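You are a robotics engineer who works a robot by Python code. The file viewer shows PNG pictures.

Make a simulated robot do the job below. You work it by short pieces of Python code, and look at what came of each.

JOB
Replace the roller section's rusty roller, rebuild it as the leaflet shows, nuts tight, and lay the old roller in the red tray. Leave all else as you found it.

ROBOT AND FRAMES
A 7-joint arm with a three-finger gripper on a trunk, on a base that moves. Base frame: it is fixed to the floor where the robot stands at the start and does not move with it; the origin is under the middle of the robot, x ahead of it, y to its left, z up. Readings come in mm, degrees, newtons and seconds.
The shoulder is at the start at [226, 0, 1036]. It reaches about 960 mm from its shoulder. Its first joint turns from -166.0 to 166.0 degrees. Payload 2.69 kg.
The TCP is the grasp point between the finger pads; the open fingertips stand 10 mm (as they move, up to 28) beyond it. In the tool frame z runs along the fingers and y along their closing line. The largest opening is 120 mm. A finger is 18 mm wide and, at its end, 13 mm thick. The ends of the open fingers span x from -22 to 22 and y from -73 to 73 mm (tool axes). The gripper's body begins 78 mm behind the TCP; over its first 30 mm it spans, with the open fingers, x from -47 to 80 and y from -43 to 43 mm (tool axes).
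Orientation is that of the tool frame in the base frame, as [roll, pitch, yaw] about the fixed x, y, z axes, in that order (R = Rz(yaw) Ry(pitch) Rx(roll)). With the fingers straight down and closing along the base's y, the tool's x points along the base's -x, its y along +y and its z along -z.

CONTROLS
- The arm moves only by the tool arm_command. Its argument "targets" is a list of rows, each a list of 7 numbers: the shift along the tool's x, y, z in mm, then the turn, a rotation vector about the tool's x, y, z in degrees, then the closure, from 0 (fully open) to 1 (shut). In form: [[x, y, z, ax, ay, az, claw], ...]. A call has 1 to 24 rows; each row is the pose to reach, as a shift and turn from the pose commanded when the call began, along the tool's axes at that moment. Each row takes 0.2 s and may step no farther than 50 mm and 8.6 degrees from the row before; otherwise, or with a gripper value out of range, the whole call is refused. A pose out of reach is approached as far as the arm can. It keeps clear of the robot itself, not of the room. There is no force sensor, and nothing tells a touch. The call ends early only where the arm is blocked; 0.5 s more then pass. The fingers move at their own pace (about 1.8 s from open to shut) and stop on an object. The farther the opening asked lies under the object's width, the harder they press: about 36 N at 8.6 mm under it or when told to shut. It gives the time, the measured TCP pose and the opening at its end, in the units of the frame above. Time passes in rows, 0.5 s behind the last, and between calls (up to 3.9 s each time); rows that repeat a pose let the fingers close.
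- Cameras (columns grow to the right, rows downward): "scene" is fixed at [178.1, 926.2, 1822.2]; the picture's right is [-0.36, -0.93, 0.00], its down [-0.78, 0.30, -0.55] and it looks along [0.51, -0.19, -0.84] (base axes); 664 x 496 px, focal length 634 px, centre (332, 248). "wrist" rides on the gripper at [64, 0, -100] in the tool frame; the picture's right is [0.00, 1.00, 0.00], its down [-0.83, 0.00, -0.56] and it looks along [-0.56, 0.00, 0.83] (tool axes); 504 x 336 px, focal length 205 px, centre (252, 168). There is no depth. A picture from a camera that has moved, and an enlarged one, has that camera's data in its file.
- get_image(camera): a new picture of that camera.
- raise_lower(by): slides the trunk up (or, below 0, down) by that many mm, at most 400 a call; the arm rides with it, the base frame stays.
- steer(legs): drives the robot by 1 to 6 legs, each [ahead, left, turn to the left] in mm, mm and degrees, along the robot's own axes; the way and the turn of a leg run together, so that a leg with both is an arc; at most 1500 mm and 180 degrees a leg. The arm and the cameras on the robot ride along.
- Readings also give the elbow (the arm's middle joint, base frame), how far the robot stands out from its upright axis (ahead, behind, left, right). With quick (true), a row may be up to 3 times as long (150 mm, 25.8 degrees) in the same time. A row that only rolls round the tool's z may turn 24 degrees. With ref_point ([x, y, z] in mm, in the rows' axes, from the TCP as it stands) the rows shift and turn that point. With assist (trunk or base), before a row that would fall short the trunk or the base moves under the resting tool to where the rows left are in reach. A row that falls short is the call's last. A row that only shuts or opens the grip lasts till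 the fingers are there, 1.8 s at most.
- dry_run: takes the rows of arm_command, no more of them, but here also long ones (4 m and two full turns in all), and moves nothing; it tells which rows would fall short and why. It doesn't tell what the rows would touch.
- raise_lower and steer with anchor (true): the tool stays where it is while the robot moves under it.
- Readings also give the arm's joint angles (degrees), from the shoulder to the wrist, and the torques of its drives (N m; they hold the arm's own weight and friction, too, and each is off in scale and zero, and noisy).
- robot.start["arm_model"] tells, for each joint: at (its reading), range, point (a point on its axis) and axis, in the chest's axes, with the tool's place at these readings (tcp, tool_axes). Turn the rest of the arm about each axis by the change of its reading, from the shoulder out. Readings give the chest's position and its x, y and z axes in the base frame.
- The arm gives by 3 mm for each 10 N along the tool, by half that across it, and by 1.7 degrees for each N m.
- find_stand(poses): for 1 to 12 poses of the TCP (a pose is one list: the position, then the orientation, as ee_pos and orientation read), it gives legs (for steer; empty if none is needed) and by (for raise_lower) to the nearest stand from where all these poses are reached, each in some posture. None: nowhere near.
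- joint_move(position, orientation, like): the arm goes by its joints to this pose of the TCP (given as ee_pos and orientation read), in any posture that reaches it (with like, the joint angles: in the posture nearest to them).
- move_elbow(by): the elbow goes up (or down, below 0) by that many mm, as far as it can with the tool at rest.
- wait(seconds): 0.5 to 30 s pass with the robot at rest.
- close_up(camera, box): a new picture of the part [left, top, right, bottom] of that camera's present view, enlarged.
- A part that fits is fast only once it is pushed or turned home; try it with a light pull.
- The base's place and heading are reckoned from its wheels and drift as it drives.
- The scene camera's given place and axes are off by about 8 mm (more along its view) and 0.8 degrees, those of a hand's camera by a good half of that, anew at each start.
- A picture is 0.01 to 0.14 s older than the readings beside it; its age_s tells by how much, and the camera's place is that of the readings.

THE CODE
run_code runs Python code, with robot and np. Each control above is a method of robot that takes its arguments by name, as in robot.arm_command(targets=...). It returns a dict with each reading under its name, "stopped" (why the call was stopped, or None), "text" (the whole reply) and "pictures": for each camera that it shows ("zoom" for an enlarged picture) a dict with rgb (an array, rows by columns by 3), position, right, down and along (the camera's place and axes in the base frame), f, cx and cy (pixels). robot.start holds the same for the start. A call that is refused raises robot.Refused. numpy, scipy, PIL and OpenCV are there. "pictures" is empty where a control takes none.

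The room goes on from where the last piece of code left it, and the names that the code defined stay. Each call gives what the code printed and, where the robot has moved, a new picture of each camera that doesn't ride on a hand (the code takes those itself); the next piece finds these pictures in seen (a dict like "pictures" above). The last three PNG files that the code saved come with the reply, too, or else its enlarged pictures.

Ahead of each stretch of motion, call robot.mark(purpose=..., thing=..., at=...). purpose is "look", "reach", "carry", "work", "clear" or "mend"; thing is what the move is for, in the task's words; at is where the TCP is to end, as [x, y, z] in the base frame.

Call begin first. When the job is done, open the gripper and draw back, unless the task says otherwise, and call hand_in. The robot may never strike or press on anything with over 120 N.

Request:
begin()

```text
The code runs in /workdir/runs/start0.
time_s: 0.0
ee_pos: [259.1, 429.0, 1089.2]
orientation: [180.0, -0.1, 179.9]
width: 120.0
joint angles: [-33.0, 107.0, -59.7, 99.7, 114.1, -115.2, 142.8]
joint torques: [0.48, 15.94, 7.88, -4.35, -0.08, 0.18, 0.12]
elbow: [494.1, 209.0, 1158.9]
trunk travel left (down, up): [-613.0, 0.0]
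robot x, y, heading: [-1.1, 3.2, 0.1]
stands out: [563.0, 306.0, 511.0, 306.0]
chest position: [126.2, -0.4, 1037.3]
chest axes: [[1.0, 0.0, 0.0], [0.0, 1.0, 0.0], [0.0, 0.0, 1.0]]
at 0 s; pictures: scene
```

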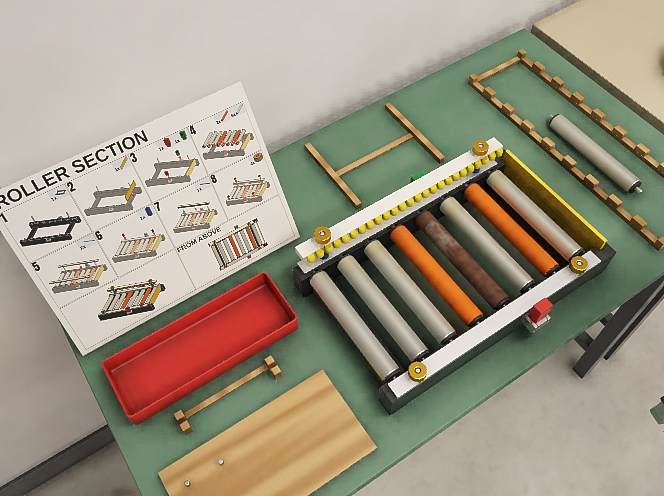

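```python
import os, json
from PIL import Image
print(robot.start.keys())
for k,v in robot.start.items():
    if k not in ('pictures','text'): print(k, v)
def save(p, name):
    Image.fromarray(np.asarray(p['rgb']).astype(np.uint8)).save(name)
r=robot.close_up(camera='scene', box=[0,80,300,360])
p=r['pictures']['zoom']; print(p['rgb'].shape, {k:v for k,v in p.items() if k!='rgb'})
save(p,'z1.png')
r=robot.close_up(camera='scene', box=[280,120,630,420]); save(r['pictures']['zoom'],'z2.png')
r=robot.get_image(camera='wrist'); save(r['pictures']['wrist'],'w0.png')
```

```text
dict_keys(['stopped', 'text', 'time_s', 'ee_pos', 'orientation', 'width', 'joint angles', 'joint torques', 'elbow', 'trunk travel left (down, up)', 'robot x, y, heading', 'stands out', 'chest position', 'chest axes', 'pictures', 'arm_model'])
stopped None
time_s 0.0
ee_pos [259.1, 429.0, 1089.2]
orientation [180.0, -0.1, 179.9]
width 120.0
joint angles [-33.0, 107.0, -59.7, 99.7, 114.1, -115.2, 142.8]
joint torques [0.48, 15.94, 7.88, -4.35, -0.08, 0.18, 0.12]
elbow [494.1, 209.0, 1158.9]
trunk travel left (down, up) [-613.0, 0.0]
robot x, y, heading [-1.1, 3.2, 0.1]
stands out [563.0, 306.0, 511.0, 306.0]
chest position [126.2, -0.4, 1037.3]
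chest axes [[1.0, 0.0, 0.0], [0.0, 1.0, 0.0], [0.0, 0.0, 1.0]]
arm_model {'at': [-32.98, 107.03, -59.74, 99.65, 114.13, -115.16, 142.78], 'range': [[-164.0, 164.0], [-66.0, 124.0], [-147.0, 147.0], [2.0, 147.0], [-164.0, 164.0], [-115.0, 115.0], [-172.0, 172.0]], 'point': [[100.0, 0.0, 100.0], [100.0, 0.0, 0.0], [186.6, 56.2, 31.6], [367.8, 210.1, 122.4], [309.2, 295.1, 184.5], [132.9, 429.2, 288.8], [132.9, 429.2, 218.8]], 'axis': [[0.0, 0.0, -1.0], [0.5444, -0.8388, 0.0], [0.802, 0.5205, 0.2929], [0.0622, -0.5605, 0.8258], [-0.7201, 0.5478, 0.426], [0.6053, 0.796, -0.0004], [-0.0009, 0.0002, -1.0]], 'slides': [False, False, False, False, False, False, False], 'tcp': [132.7, 429.3, 53.4], 'tool_axes': [[-1.0, 0.0006, 0.0009], [0.0006, 1.0, 0.0002], [-0.0009, 0.0002, -1.0]]}
(496, 664, 3) {'position': array([ 178.1,  926.2, 1822.2]), 'right': array([-0.3557, -0.9346,  0.    ]), 'down': array([-0.7824,  0.2978, -0.547 ]), 'along': array([ 0.5112, -0.1946, -0.8371]), 'f': 1122.1, 'cx': 588.1, 'cy': 297.6, 'age_s': 0.112}
at 0 s; pictures: z1.png, z2.png, w0.png
```

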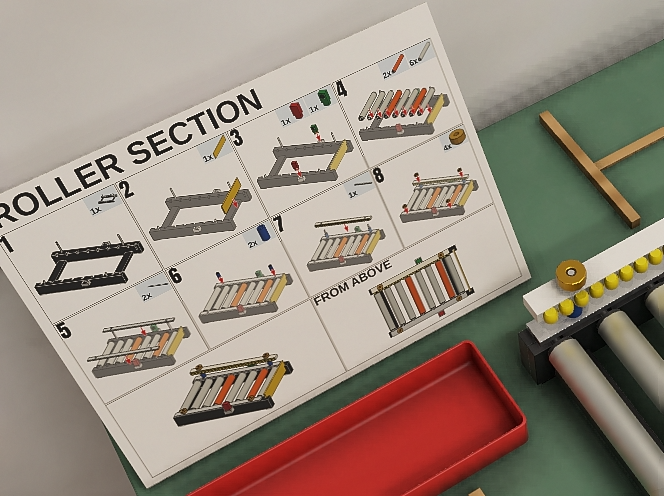

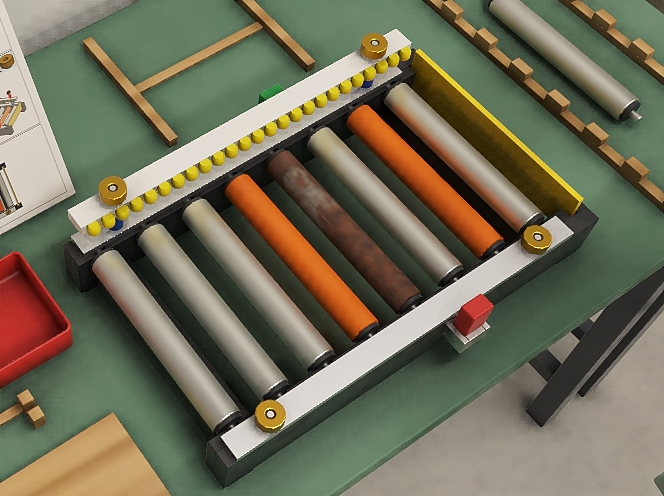

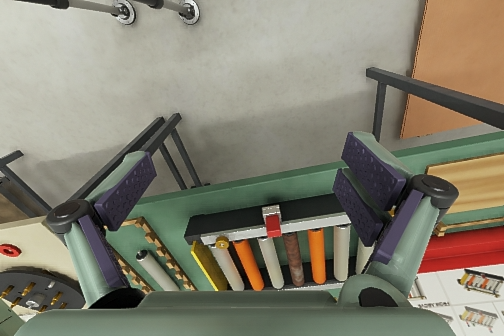

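```python
def zoom(box, name, cam='scene', up=1):
    r=robot.close_up(camera=cam, box=box); p=r['pictures']['zoom']
    im=Image.fromarray(np.asarray(p['rgb']).astype(np.uint8))
    if up!=1: im=im.resize((int(im.width*up),int(im.height*up)),Image.LANCZOS)
    im.save(name); return p
zoom([0,160,150,272],'z1.png',up=1.6)
zoom([130,95,280,207],'z2.png',up=1.6)
zoom([30,220,180,332],'z3.png',up=1.6)
```

```text
at 0 s; pictures: z1.png, z2.png, z3.png
```

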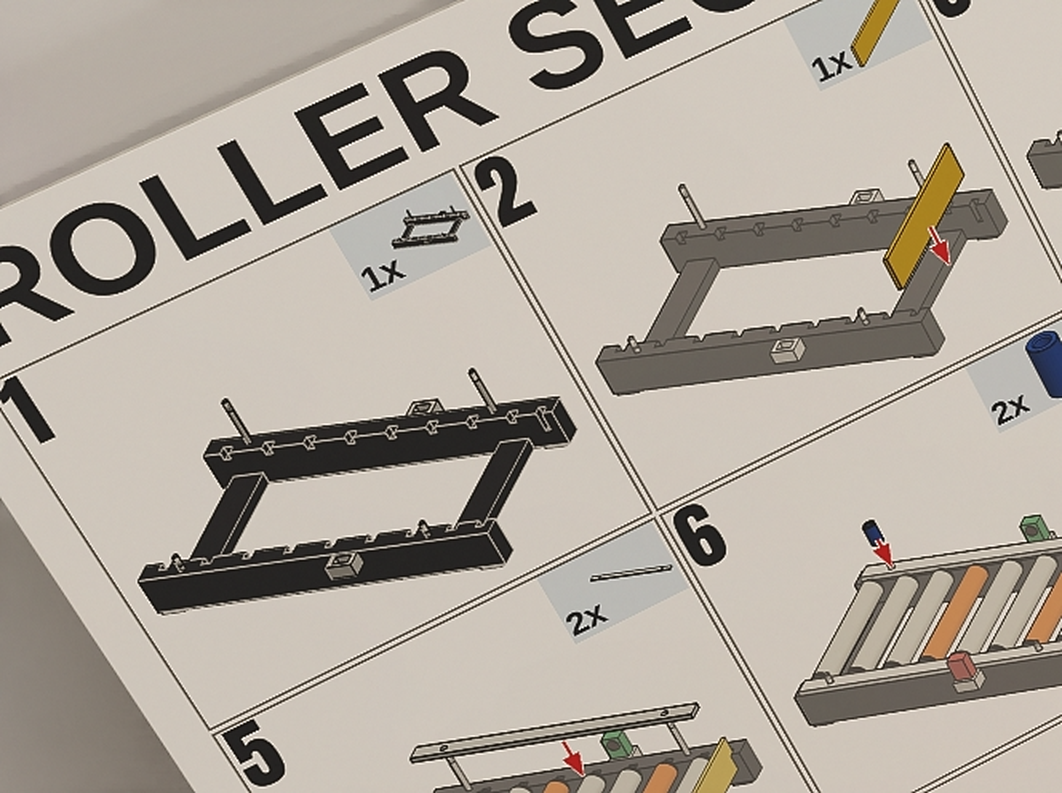

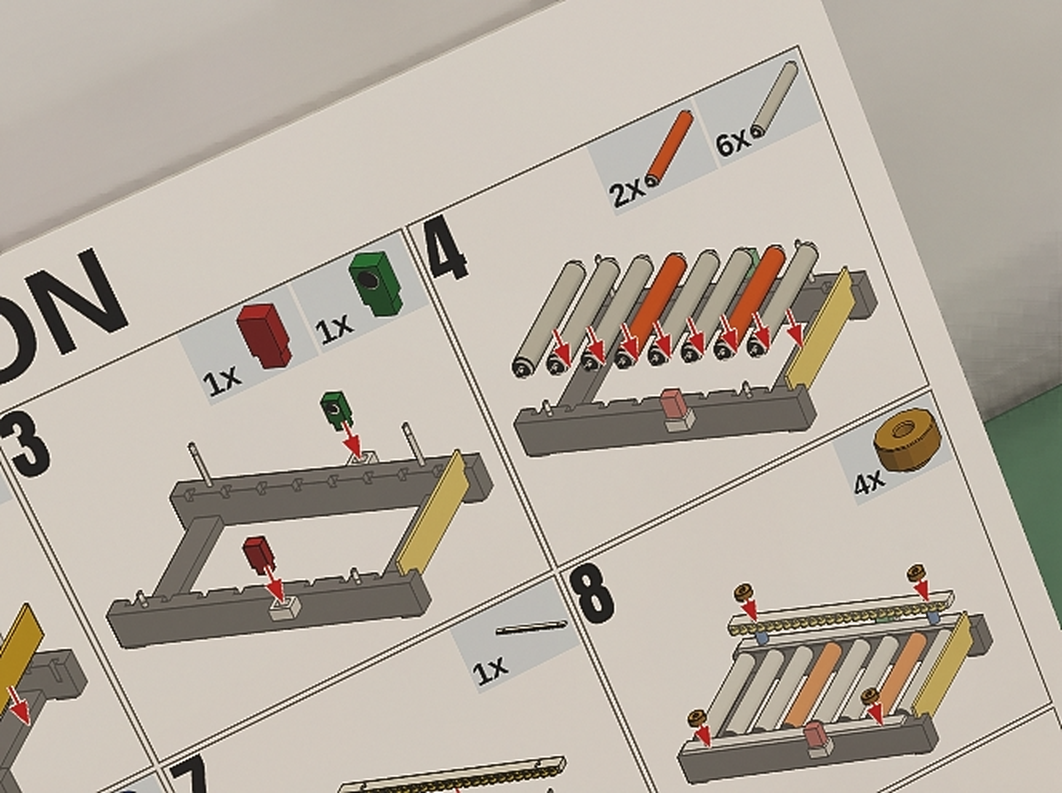

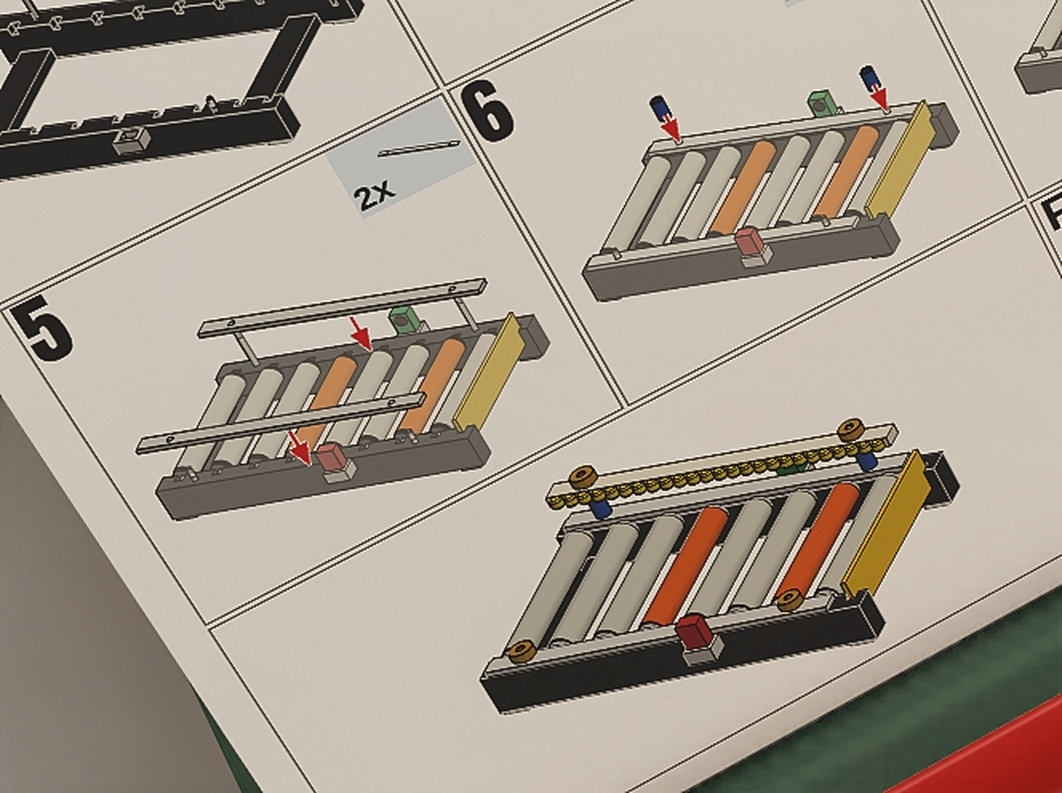

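```python
zoom([165,165,275,247],'z1.png',up=1.6)
zoom([185,205,295,287],'z2.png',up=1.6)
zoom([80,265,180,340],'z3.png',up=1.6)
```

```text
at 0 s; pictures: z1.png, z2.png, z3.png
```

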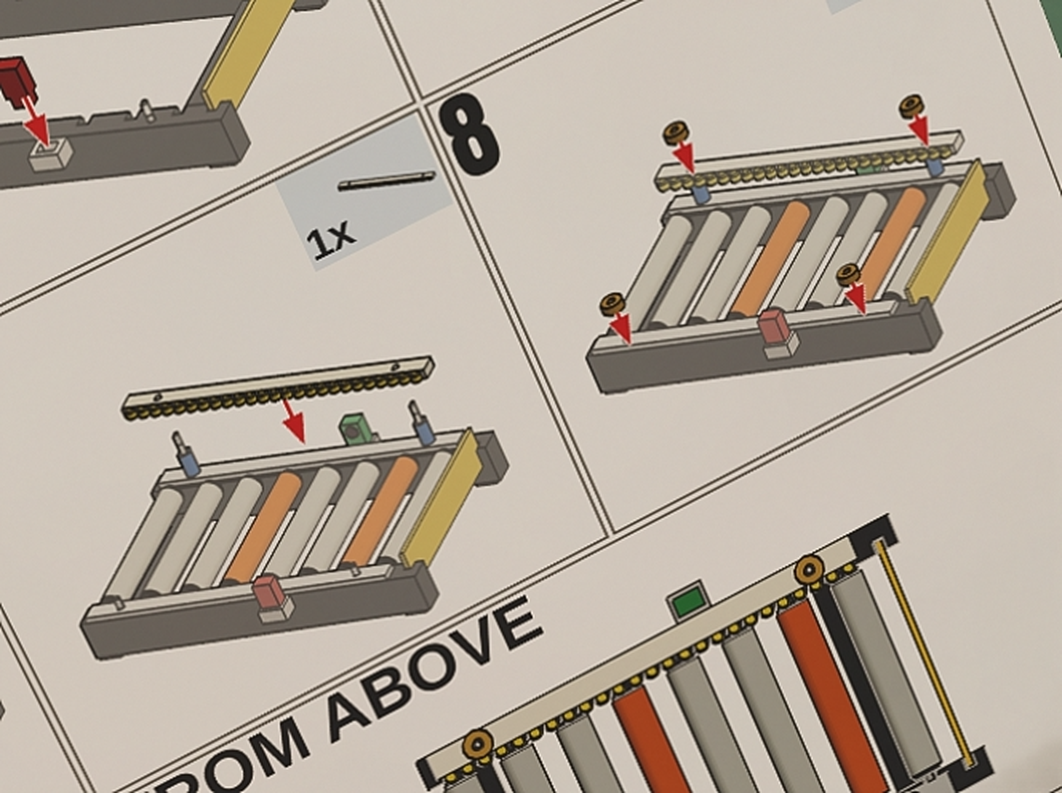

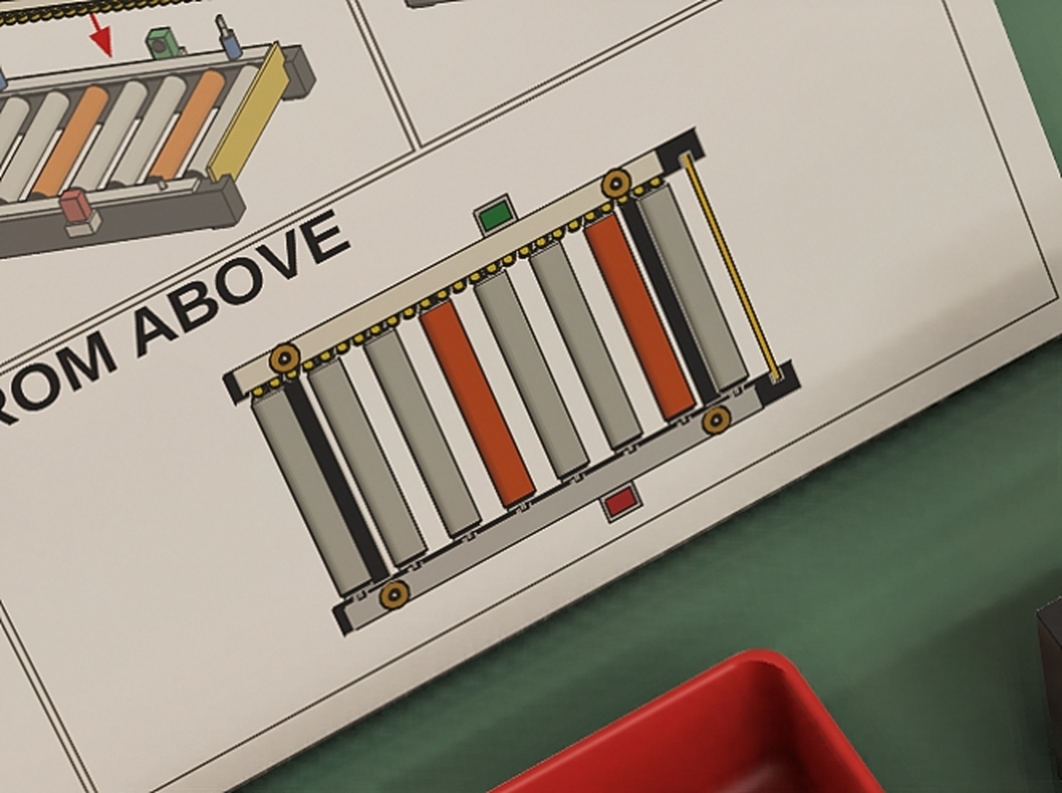

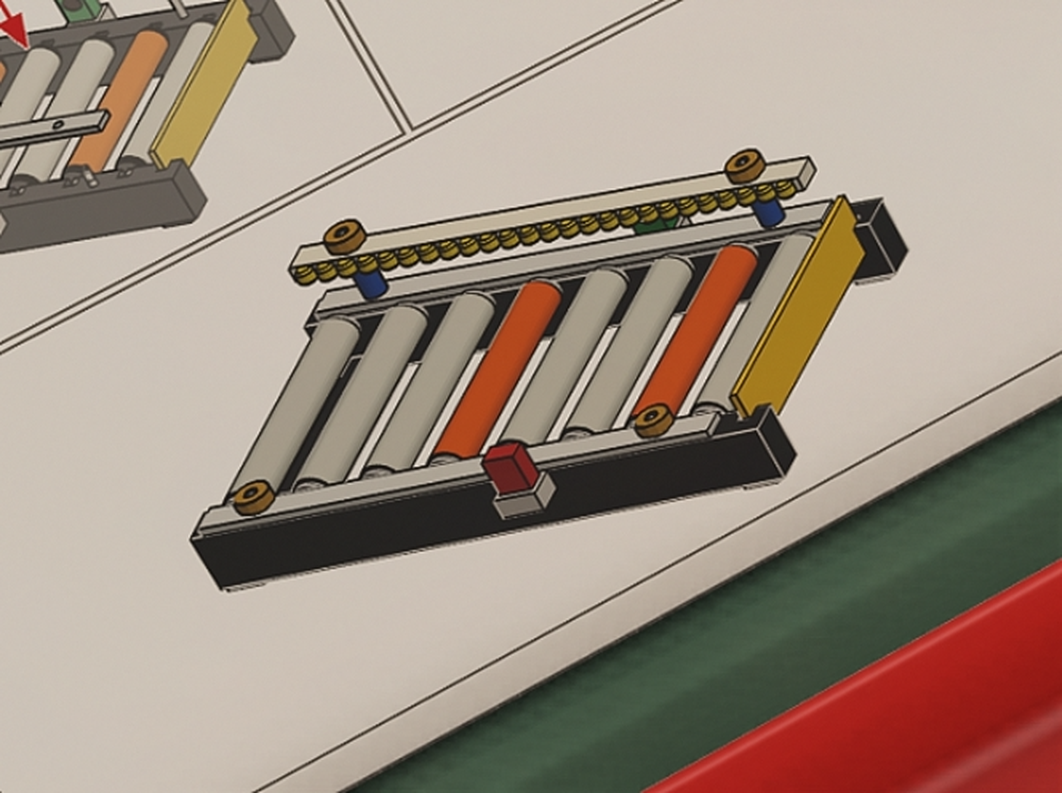

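```python
zoom([285,205,395,287],'z1.png',up=1.6)
zoom([420,120,530,202],'z2.png',up=1.6)
zoom([365,335,475,417],'z3.png',up=1.6)
```

```text
at 0 s; pictures: z1.png, z2.png, z3.png
```

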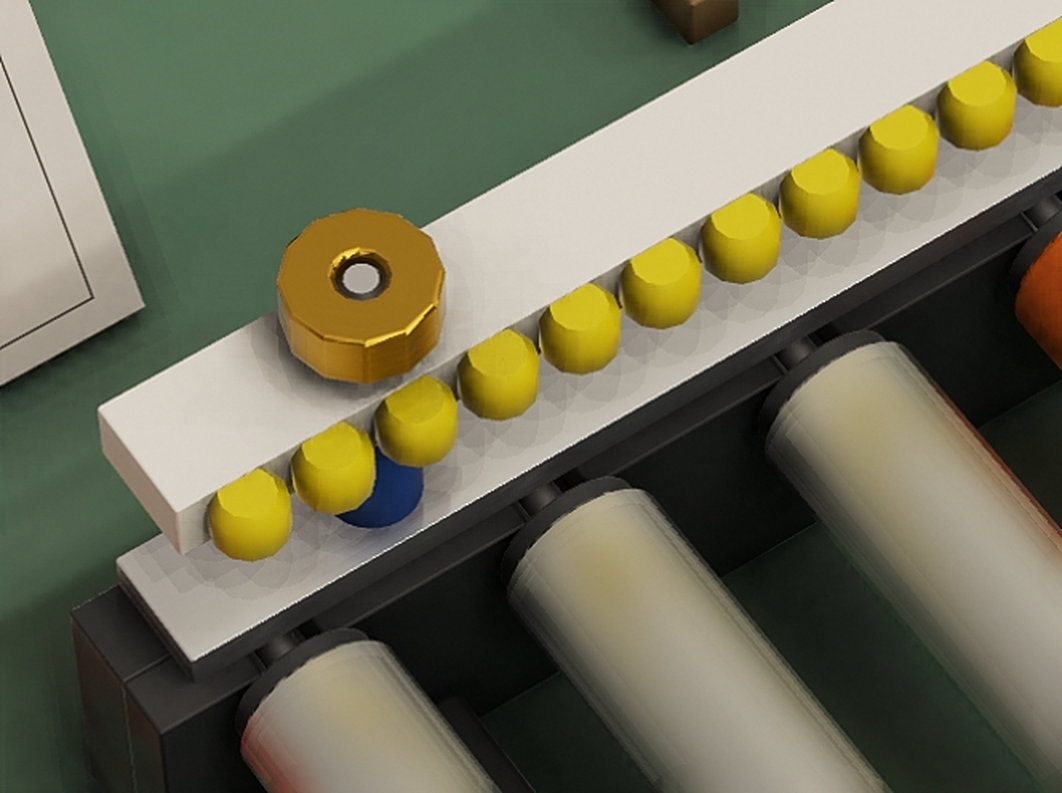

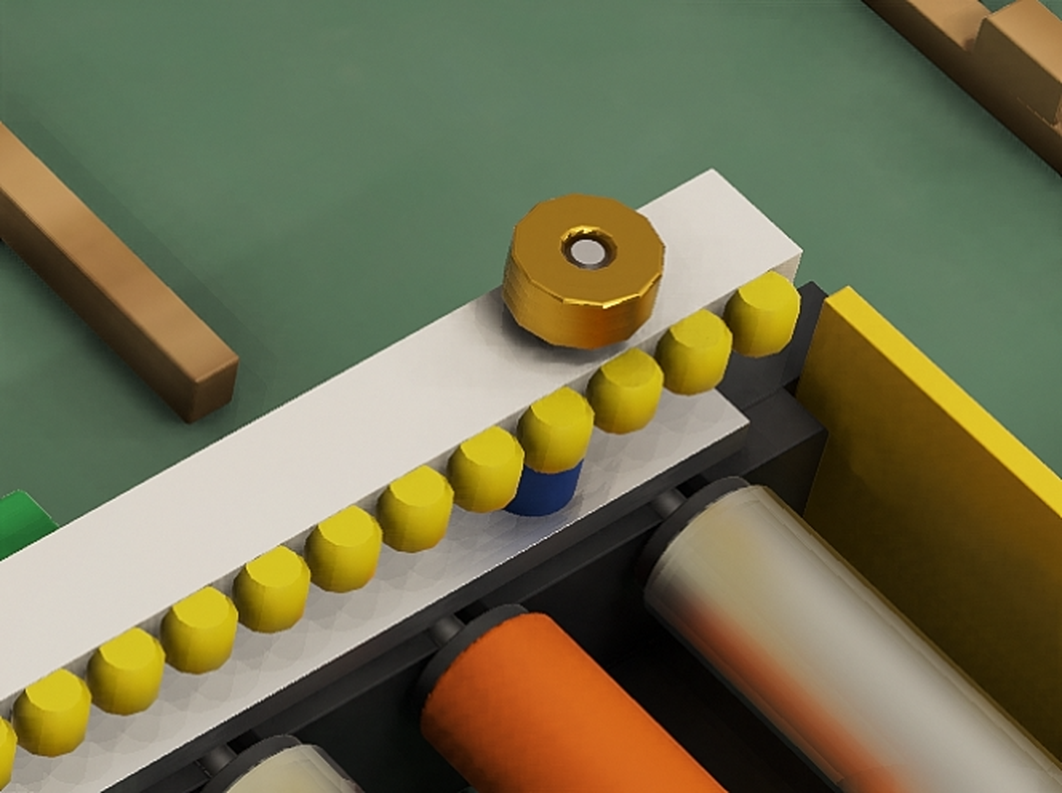

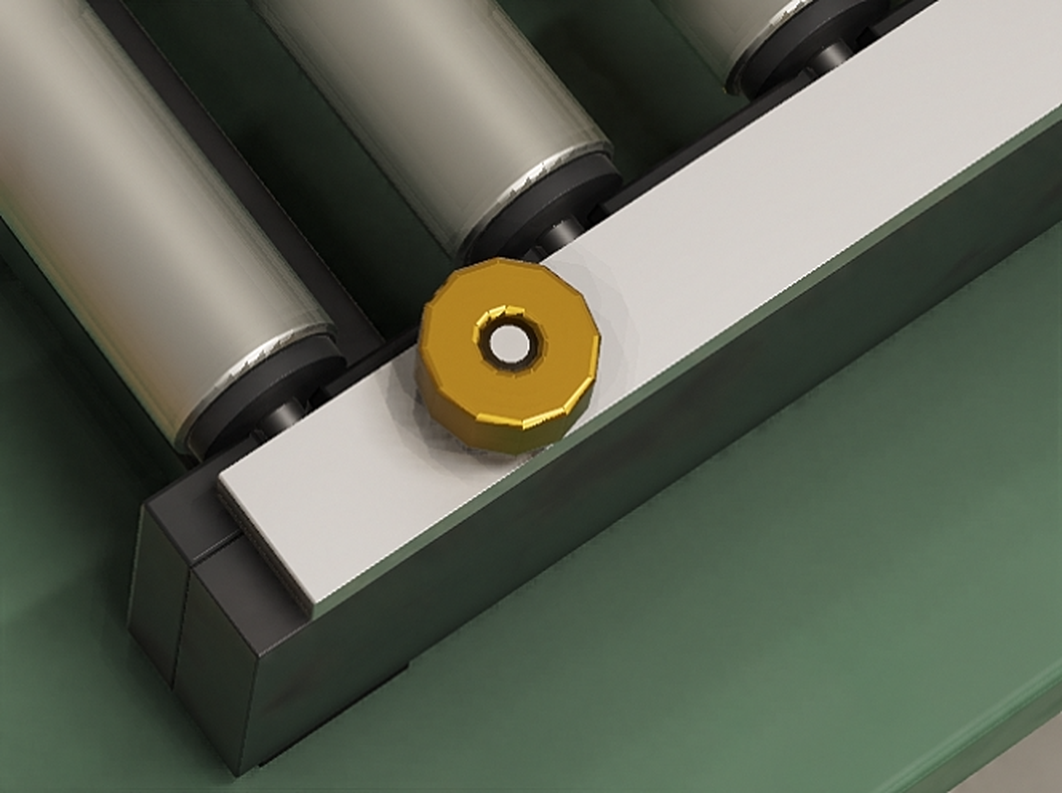

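```python
zoom([510,240,630,330],'z1.png',up=1.6)
zoom([450,40,664,260],'z2.png',up=1.6)
zoom([140,330,390,496],'z3.png',up=1.6)
```

```text
at 0 s; pictures: z1.png, z2.png, z3.png
```

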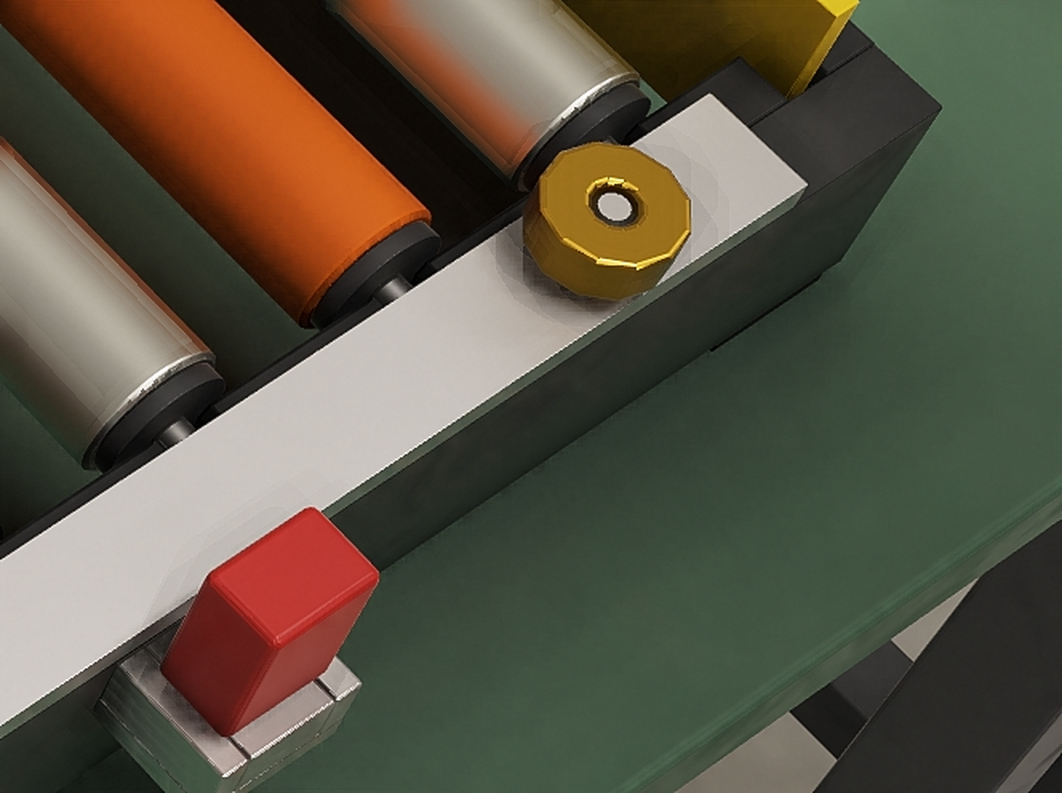

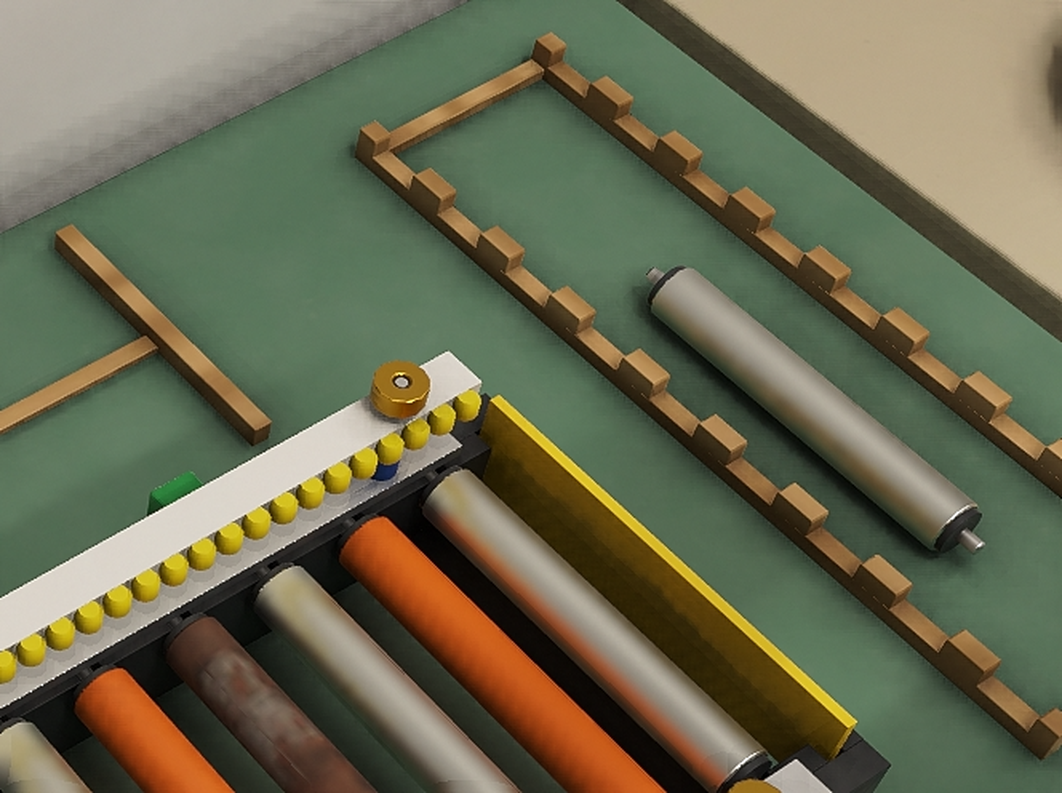

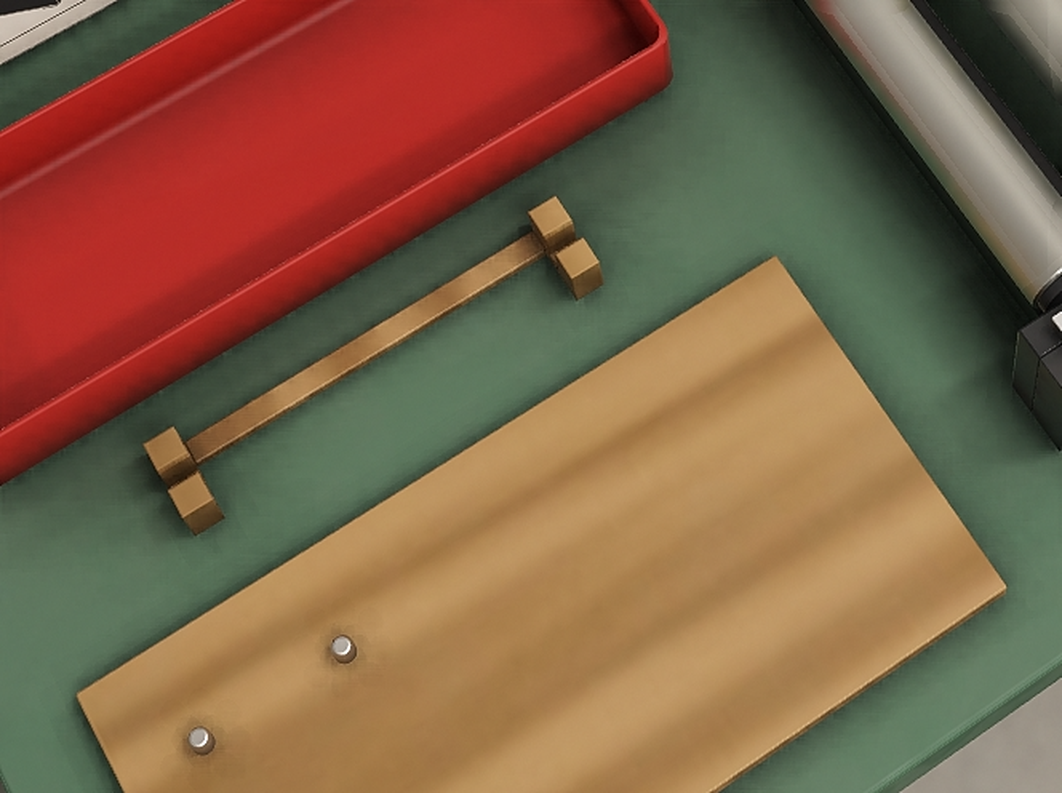

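```python
import cv2
from scipy.spatial.transform import Rotation as Rot
np.set_printoptions(precision=2, suppress=True, linewidth=160)
S0=robot.get_image(camera='scene')['pictures']['scene']
W0=robot.get_image(camera='wrist')['pictures']['wrist']
print({k:v for k,v in S0.items() if k!='rgb'}); print({k:v for k,v in W0.items() if k!='rgb'})
pa=zoom([170,190,300,300],'z1.png',cam='wrist',up=2)
print(pa['rgb'].shape,{k:v for k,v in pa.items() if k!='rgb'})
pb=zoom([90,200,220,300],'z2.png',cam='wrist',up=2)
pc=zoom([370,130,504,336],'z3.png',cam='wrist',up=2)
help(robot)
```

```text
{'position': array([ 178.1,  926.2, 1822.2]), 'right': array([-0.36, -0.93,  0.  ]), 'down': array([-0.78,  0.3 , -0.55]), 'along': array([ 0.51, -0.19, -0.84]), 'f': 633.5, 'cx': 332.0, 'cy': 248.0, 'age_s': 0.112}
{'position': array([ 195.1,  429.6, 1188.9]), 'right': array([-0.,  1., -0.]), 'down': array([0.83, 0.  , 0.55]), 'along': array([ 0.55,  0.  , -0.83]), 'f': 204.8, 'cx': 252.0, 'cy': 168.0, 'age_s': 0.033}
(336, 504, 3) {'position': array([ 195.1,  429.6, 1188.9]), 'right': array([-0.,  1., -0.]), 'down': array([0.83, 0.  , 0.55]), 'along': array([ 0.55,  0.  , -0.83]), 'f': 625.6, 'cx': 303.9, 'cy': -67.2, 'age_s': 0.033}
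Help on Robot in module __main__ object:

class Robot(builtins.object)
 |  Methods defined here:
 |
 |  __getattr__(self, name)
 |
 |  __init__(self)
 |      Initialize self.  See help(type(self)) for accurate signature.
 |
 |  ----------------------------------------------------------------------
 |  Data descriptors defined here:
 |
 |  __dict__
 |      dictionary for instance variables
 |
 |  __weakref__
 |      list of weak references to the object
 |
 |  ----------------------------------------------------------------------
 |  Data and other attributes defined here:
 |
 |  Refused = <class '__main__.Refused'>
at 0 s; pictures: z1.png, z2.png, z3.png
```

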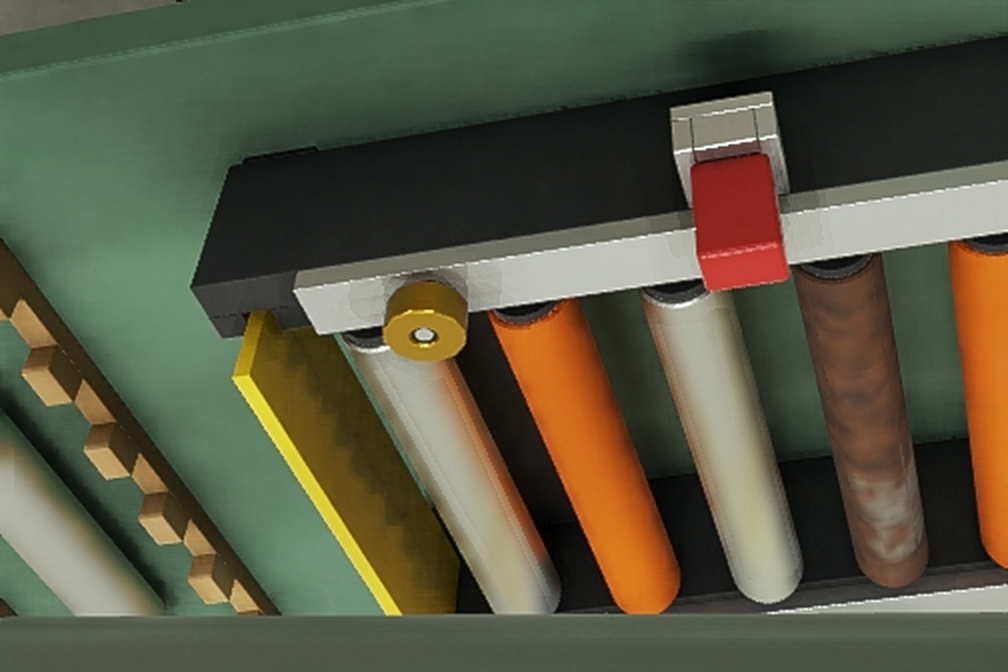

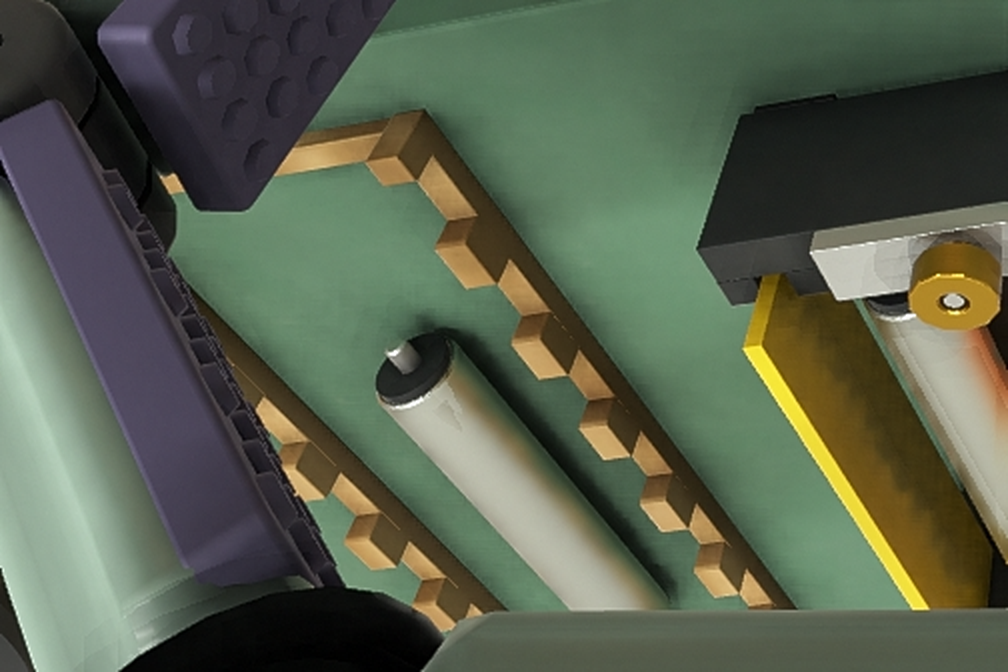

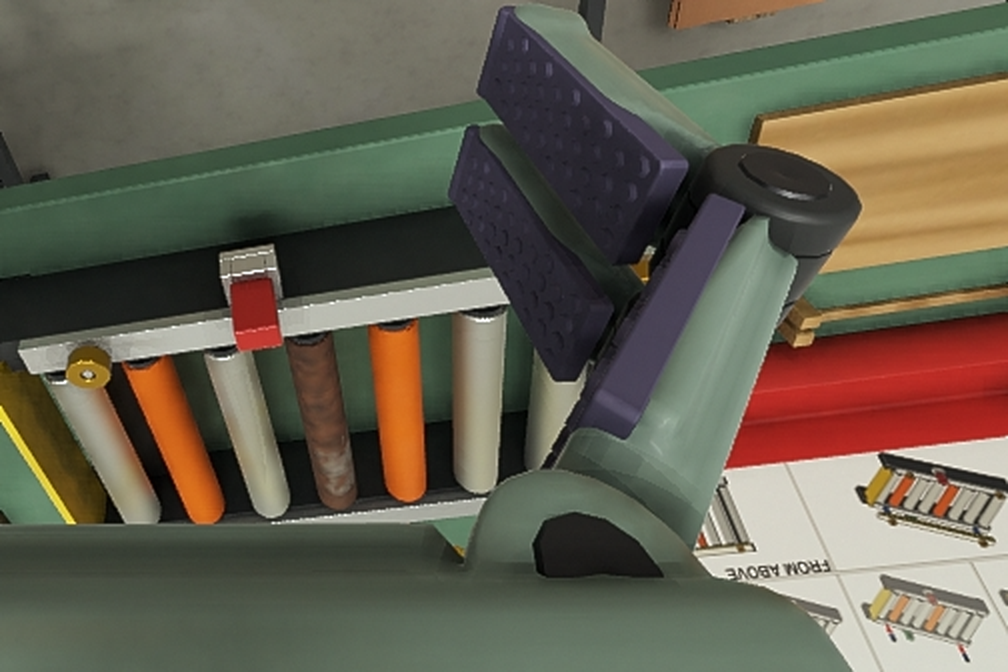

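```python
def meta(p): return {k:(np.array(v,float) if k in('position','right','down','along') else v) for k,v in p.items() if k!='rgb'}
def ray(p,u,v,up=1):
    u=u/up; v=v/up
    d=np.array(p['along'])+np.array(p['right'])*(u-p['cx'])/p['f']+np.array(p['down'])*(v-p['cy'])/p['f']
    return np.array(p['position'],float), d/np.linalg.norm(d)
def tri(rays):
    A=np.zeros((3,3));b=np.zeros(3)
    for o,d in rays:
        M=np.eye(3)-np.outer(d,d);A+=M;b+=M@o
    X=np.linalg.solve(A,b)
    return X,[float(np.linalg.norm(np.cross(X-o,d))) for o,d in rays]
def onz(r,z):
    o,d=r; return o+d*(z-o[2])/d[2]
sNR=meta(robot.close_up(camera='scene',box=[510,240,630,330])['pictures']['zoom'])
sRack=meta(robot.close_up(camera='scene',box=[450,40,664,260])['pictures']['zoom'])
sBoard=meta(robot.close_up(camera='scene',box=[140,330,390,496])['pictures']['zoom'])
sFL=meta(robot.close_up(camera='scene',box=[285,205,395,287])['pictures']['zoom'])
sFR=meta(robot.close_up(camera='scene',box=[420,120,530,202])['pictures']['zoom'])
sNL=meta(robot.close_up(camera='scene',box=[365,335,475,417])['pictures']['zoom'])
prs={'studNR':((sNR,614,206),(pa,424,335)),
'strip out':((sNR,806,184),(pa,294,288)),
'strip in':((sNR,710,94),(pa,319,334)),
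'rail top':((sNR,941,105),(pa,191,287)),
'rail bot':((sNR,840,265),(pa,230,167)),
'foot':((sNR,711,351),(pa,317,147)),
'axle':((sRack,981,546),(pb,394,352)),
'board':((sBoard,1006,587),(pc,757,117)),
}
for k,(a,b) in prs.items():
    print(k,*tri([ray(*a,up=1.6),ray(*b,up=2)]))
Image.fromarray(np.zeros((8,8,3),np.uint8)).save('z1.png')
```

```text
studNR [536.38 367.88 949.63] [7.533741021423006, 7.533741021423082]
strip out [533.85 323.47 934.75] [8.57899554145061, 8.57899554145065]
strip in [557.47 328.66 934.62] [8.420437893376581, 8.420437893376874]
rail top [542.79 285.86 927.83] [9.401084247751902, 9.40108424775176]
rail bot [538.37 288.63 878.79] [8.017223325318446, 8.017223325318486]
foot [531.47 320.74 875.7 ] [7.717365752312999, 7.7173657523130865]
axle [658.97 136.21 885.05] [12.030358137177025, 12.030358137177291]
board [407.76 766.7  859.07] [0.8347154410317145, 0.8347154410314691]
at 0 s; pictures: z1.png
```

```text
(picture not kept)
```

```python
S0m=meta(S0)
def sp(u,v,z=870): return onz(ray(S0m,u,v),z)
for k,(u,v,z) in {'edge1':(352,496,870),'edge2':(664,276,870),'cornerFR':(526,30,870),'edgeR':(664,135,870),'edgeL':(142,496,870),'edgeL2':(62,328,870),'back':(300,140,870),
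 'nutNL':(417,370,950),'nutNR':(579,263,950),'nutFL':(322,234,985),'nutFR':(481,146,985),
 'H1a':(307,146,885),'H1b':(358,202,885),'H2a':(389,105,885),'H2b':(441,158,885),
 'pin1':(220,462,895),'pin2':(187,483,895),'b1':(323,370,876),'b2':(377,447,876),'b3':(158,473,876),
 'tray1':(265,272,905),'tray2':(298,322,905),'tray3':(132,419,905),'tray4':(102,362,905),
 'newA':(551,117,886),'newB':(641,191,886),'rustA':(422,213,925),'rustB':(503,303,925),
 'leafL':(82,354,872),'leafR':(299,238,872)}.items():
    print(k,sp(u,v,z))
# top-down rectified view
def topview(p,z,x0,x1,y0,y1,s=1.0):
    xs=np.arange(x1,x0,-1/s); ys=np.arange(y1,y0,-1/s)
    Y,X=np.meshgrid(ys,xs)
    D=np.stack([X,Y,np.full_like(X,z)],-1)-np.array(p['position'])
    zc=D@np.array(p['along'])
    u=p['cx']+p['f']*(D@np.array(p['right']))/zc-0.5; v=p['cy']+p['f']*(D@np.array(p['down']))/zc-0.5
    return cv2.remap(np.asarray(p['rgb']).astype(np.uint8),u.astype(np.float32),v.astype(np.float32),cv2.INTER_CUBIC)
im=topview(S0,870,200,1300,-100,1300,0.8)
for x in range(200,1301,100):
    cv2.line(im,(0,int((1300-x)*.8)),(im.shape[1],int((1300-x)*.8)),(255,255,255),1); cv2.putText(im,str(x),(2,int((1300-x)*.8)-2),0,.4,(0,0,255))
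for y in range(-100,1301,100):
    cv2.line(im,(int((1300-y)*.8),0),(int((1300-y)*.8),im.shape[0]),(255,255,255),1); cv2.putText(im,str(y),(int((1300-y)*.8)+2,12),0,.4,(0,0,255))
Image.fromarray(im).save('z1.png')
zoom([560,330,664,496],'z2.png',up=1.2)
```

```text
edge1 [353.53 828.81 870.  ]
edge2 [498.94 184.1  870.  ]
cornerFR [1163.53   70.24  870.  ]
edgeR [775.98 -23.41 870.  ]
edgeL [ 460.34 1109.43  870.  ]
edgeL2 [ 770.74 1179.79  870.  ]
back [1026.23  672.53  870.  ]
nutNL [467.59 683.13 950.  ]
nutNR [541.31 359.87 950.  ]
nutFL [720.1  737.02 985.  ]
nutFR [796.77 409.4  985.  ]
H1a [992.91 668.87 885.  ]
H1b [828.55 626.98 885.  ]
H2a [1039.37  471.91  885.  ]
H2b [870.65 435.36 885.  ]
pin1 [459.18 990.83 895.  ]
pin2 [ 447.68 1041.91  895.  ]
b1 [545.14 801.73 876.  ]
b2 [403.33 769.17 876.  ]
b3 [ 481.78 1080.21  876.  ]
tray1 [733.22 835.88 905.  ]
tray2 [624.89 814.57 905.  ]
tray3 [ 562.12 1094.64  905.  ]
tray4 [ 667.86 1120.62  905.  ]
newA [889.35 177.13 886.  ]
newB [663.02 121.45 886.  ]
rustA [738.4  543.88 925.  ]
rustB [530.31 499.18 925.  ]
leafL [ 710.85 1155.46  872.  ]
leafR [799.83 753.45 872.  ]
at 0 s; pictures: z1.png, z2.png
```

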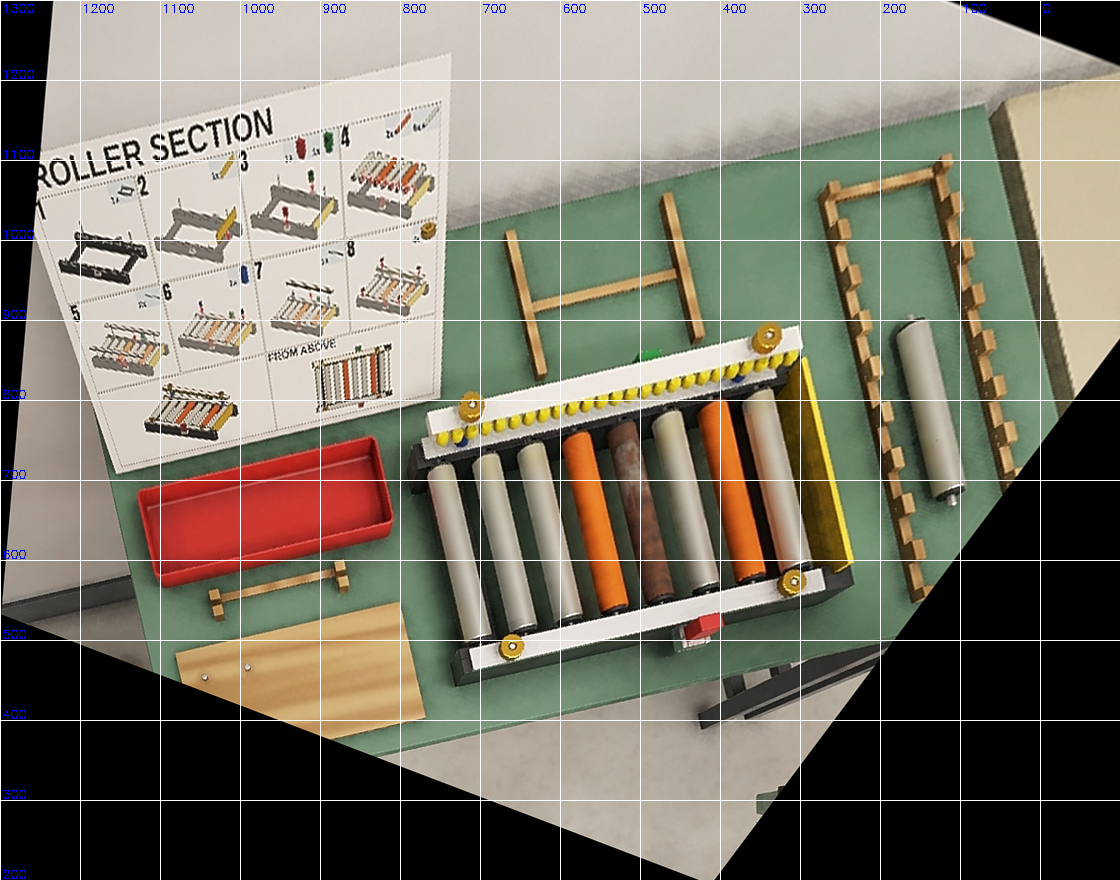

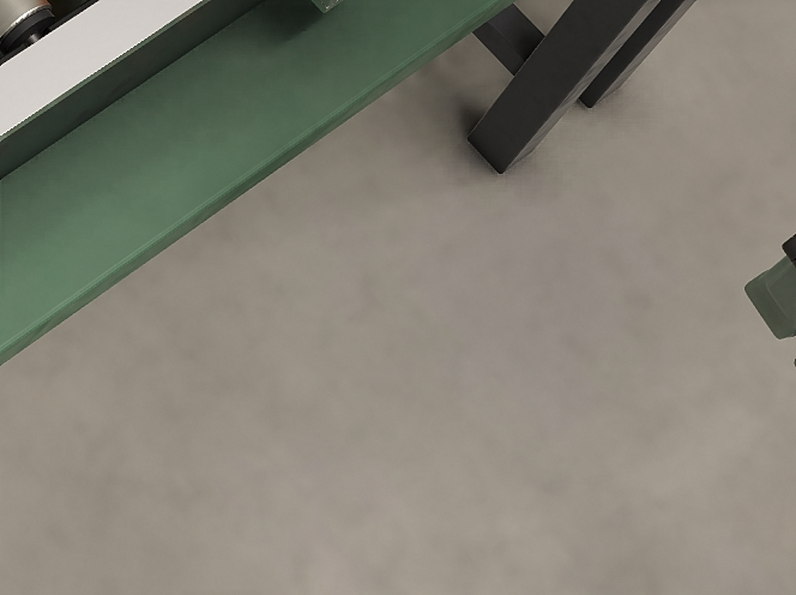

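```python
AM=robot.start['arm_model']
def fk(q):
    T=np.eye(4); pts=[]
    for i in range(7):
        ax=np.array(AM['axis'][i]);ax/=np.linalg.norm(ax); p=np.array(AM['point'][i])
        R=Rot.from_rotvec(ax*np.radians(q[i]-AM['at'][i])).as_matrix()
        M=np.eye(4);M[:3,:3]=R;M[:3,3]=p-R@p
        pts.append((T@np.r_[p,1])[:3]); T=T@M
    E=np.eye(4);E[:3,:3]=np.array(AM['tool_axes']).T;E[:3,3]=AM['tcp']
    return T@E,pts
th=np.radians(12.7); A=np.array([np.cos(th),np.sin(th),0]); B=np.array([-np.sin(th),np.cos(th),0])
def ab(P): return np.array([P@A,P@B,P[2]])
def W(a,b,z): return a*A+b*B+np.array([0,0,z])
o,d=ray(S0m,240,83); t=(ab(sp(299,238,872))[1]-o@B)/(d@B); print('leaflet top right',ab(o+t*d), 'foot',ab(sp(299,238,872)))
print('leg', ab(sp(580,372,0)))
W0m=meta(W0)
for uv in [(372,72),(125,12),(190,12),(420,5),(400,130),(186,186)]: print(uv, ab(onz(ray(W0m,*uv),0)))
from scipy.optimize import least_squares
def Rdown(psi):  # tool x along azimuth psi (deg, base frame)
    c,s=np.cos(np.radians(psi)),np.sin(np.radians(psi))
    x=np.array([c,s,0]);z=np.array([0,0,-1.]);return np.column_stack([x,np.cross(z,x),z])
lo=np.array(AM['range'])[:,0];hi=np.array(AM['range'])[:,1]
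def ik(P,R,q0):
    def f(q):
        T,pts=fk(q)
        return np.r_[T[:3,3]-P,300*Rot.from_matrix(T[:3,:3]@R.T).as_rotvec(),0.02*(q[1]-115)]
    s=least_squares(f,np.clip(q0,lo+1,hi-1),bounds=(lo,hi)); return s.x,np.linalg.norm(s.fun[:6])
a0,b0=190,400
for k,(a,b,z,psi) in {'NL':(606,563,965,180),'NR':(606,232,965,180),'FL':(865,563,1000,180),'FR':(865,232,1000,180),'FLup':(865,563,1080,180),
  'nstrip':(606,400,955,-90),'nstripup':(606,400,1060,-90),'fstrip':(865,400,955,90),'H1':(970,335,910,90),'H3':(1075,335,910,90),'H3up':(1075,335,1040,90),
  'new':(790,-25,900,180),'tray':(843,802,905,90),'pin':(665,918,910,180),'board':(600,700,900,180)}.items():
    q,e=ik(np.array([a-a0-126.2,b-b0,z-1037.3]),Rdown(psi),np.array([30,110,-70,100,100,-90,0.]))
    print(k,q.round(0),round(e,1),'elbow',(fk(q)[1][3]+[a0+126,b0,1037]).round(0))
zoom([330,0,504,150],'z1.png',cam='wrist',up=1.5)
zoom([60,0,260,130],'z2.png',cam='wrist',up=1.5)
```

```text
leaflet top right [1103.74  559.18 1119.36] foot [945.91 559.18 872.  ]
leg [ 576.25 -173.93   -0.  ]
(372, 72) [597.48 959.79   0.  ]
(125, 12) [  84.28 -181.81    0.  ]
(190, 12) [149.33 111.92   0.  ]
(420, 5) [ 352.13 1145.1     0.  ]
(400, 130) [ 980.07 1162.77    0.  ]
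(186, 186) [1109.21 -307.78    0.  ]
NL [ 42. 115. -61. 142. 127. -86. 105.] 0.0 elbow [ 672.  207. 1204.]
NR [124. 115. -62. 142. 127. -86.  23.] 0.0 elbow [ 262.  118. 1204.]
FL [ 35. 115. -81. 100. 116. -94.  68.] 0.0 elbow [ 701.  243. 1194.]
FR [ 75. 115. -81. 100. 116. -94.  27.] 0.0 elbow [ 532.   96. 1194.]
FLup [  32.  115.  -71.   92.  117. -106.   68.] 0.0 elbow [ 707.  259. 1199.]
nstrip [ 95. 124. -56. 147. 138. -79. -33.] 24.1 elbow [ 421.  111. 1255.]
nstripup [ 89. 115. -39. 139. 145. -98. -24.] 0.0 elbow [ 446.   86. 1214.]
fstrip [ 59. 115. -84. 109. 116. -87. 141.] 0.0 elbow [ 613.  140. 1193.]
H1 [  51.  115. -100.   88.  116.  -81.  123.] 0.0 elbow [ 651.  168. 1183.]
H3 [  29.  115. -121.   55.  128.  -82.  106.] 0.0 elbow [ 722.  262. 1173.]
H3up [  26.  115. -102.   38.  115. -103.  103.] 0.0 elbow [ 728.  289. 1183.]
new [  91.  115. -103.   86.  116.  -80.  -10.] 0.0 elbow [ 444.   70. 1182.]
tray [  -4.  115. -105.   80.  117.  -81.  169.] 0.0 elbow [ 743.  457. 1181.]
pin [ -23.  115. -103.   83.  117.  -82.  102.] 0.0 elbow [ 706.  560. 1182.]
board [ 11. 115. -84. 131. 113. -79. 119.] 0.0 elbow [ 741.  372. 1193.]
at 0 s; pictures: z1.png, z2.png
```

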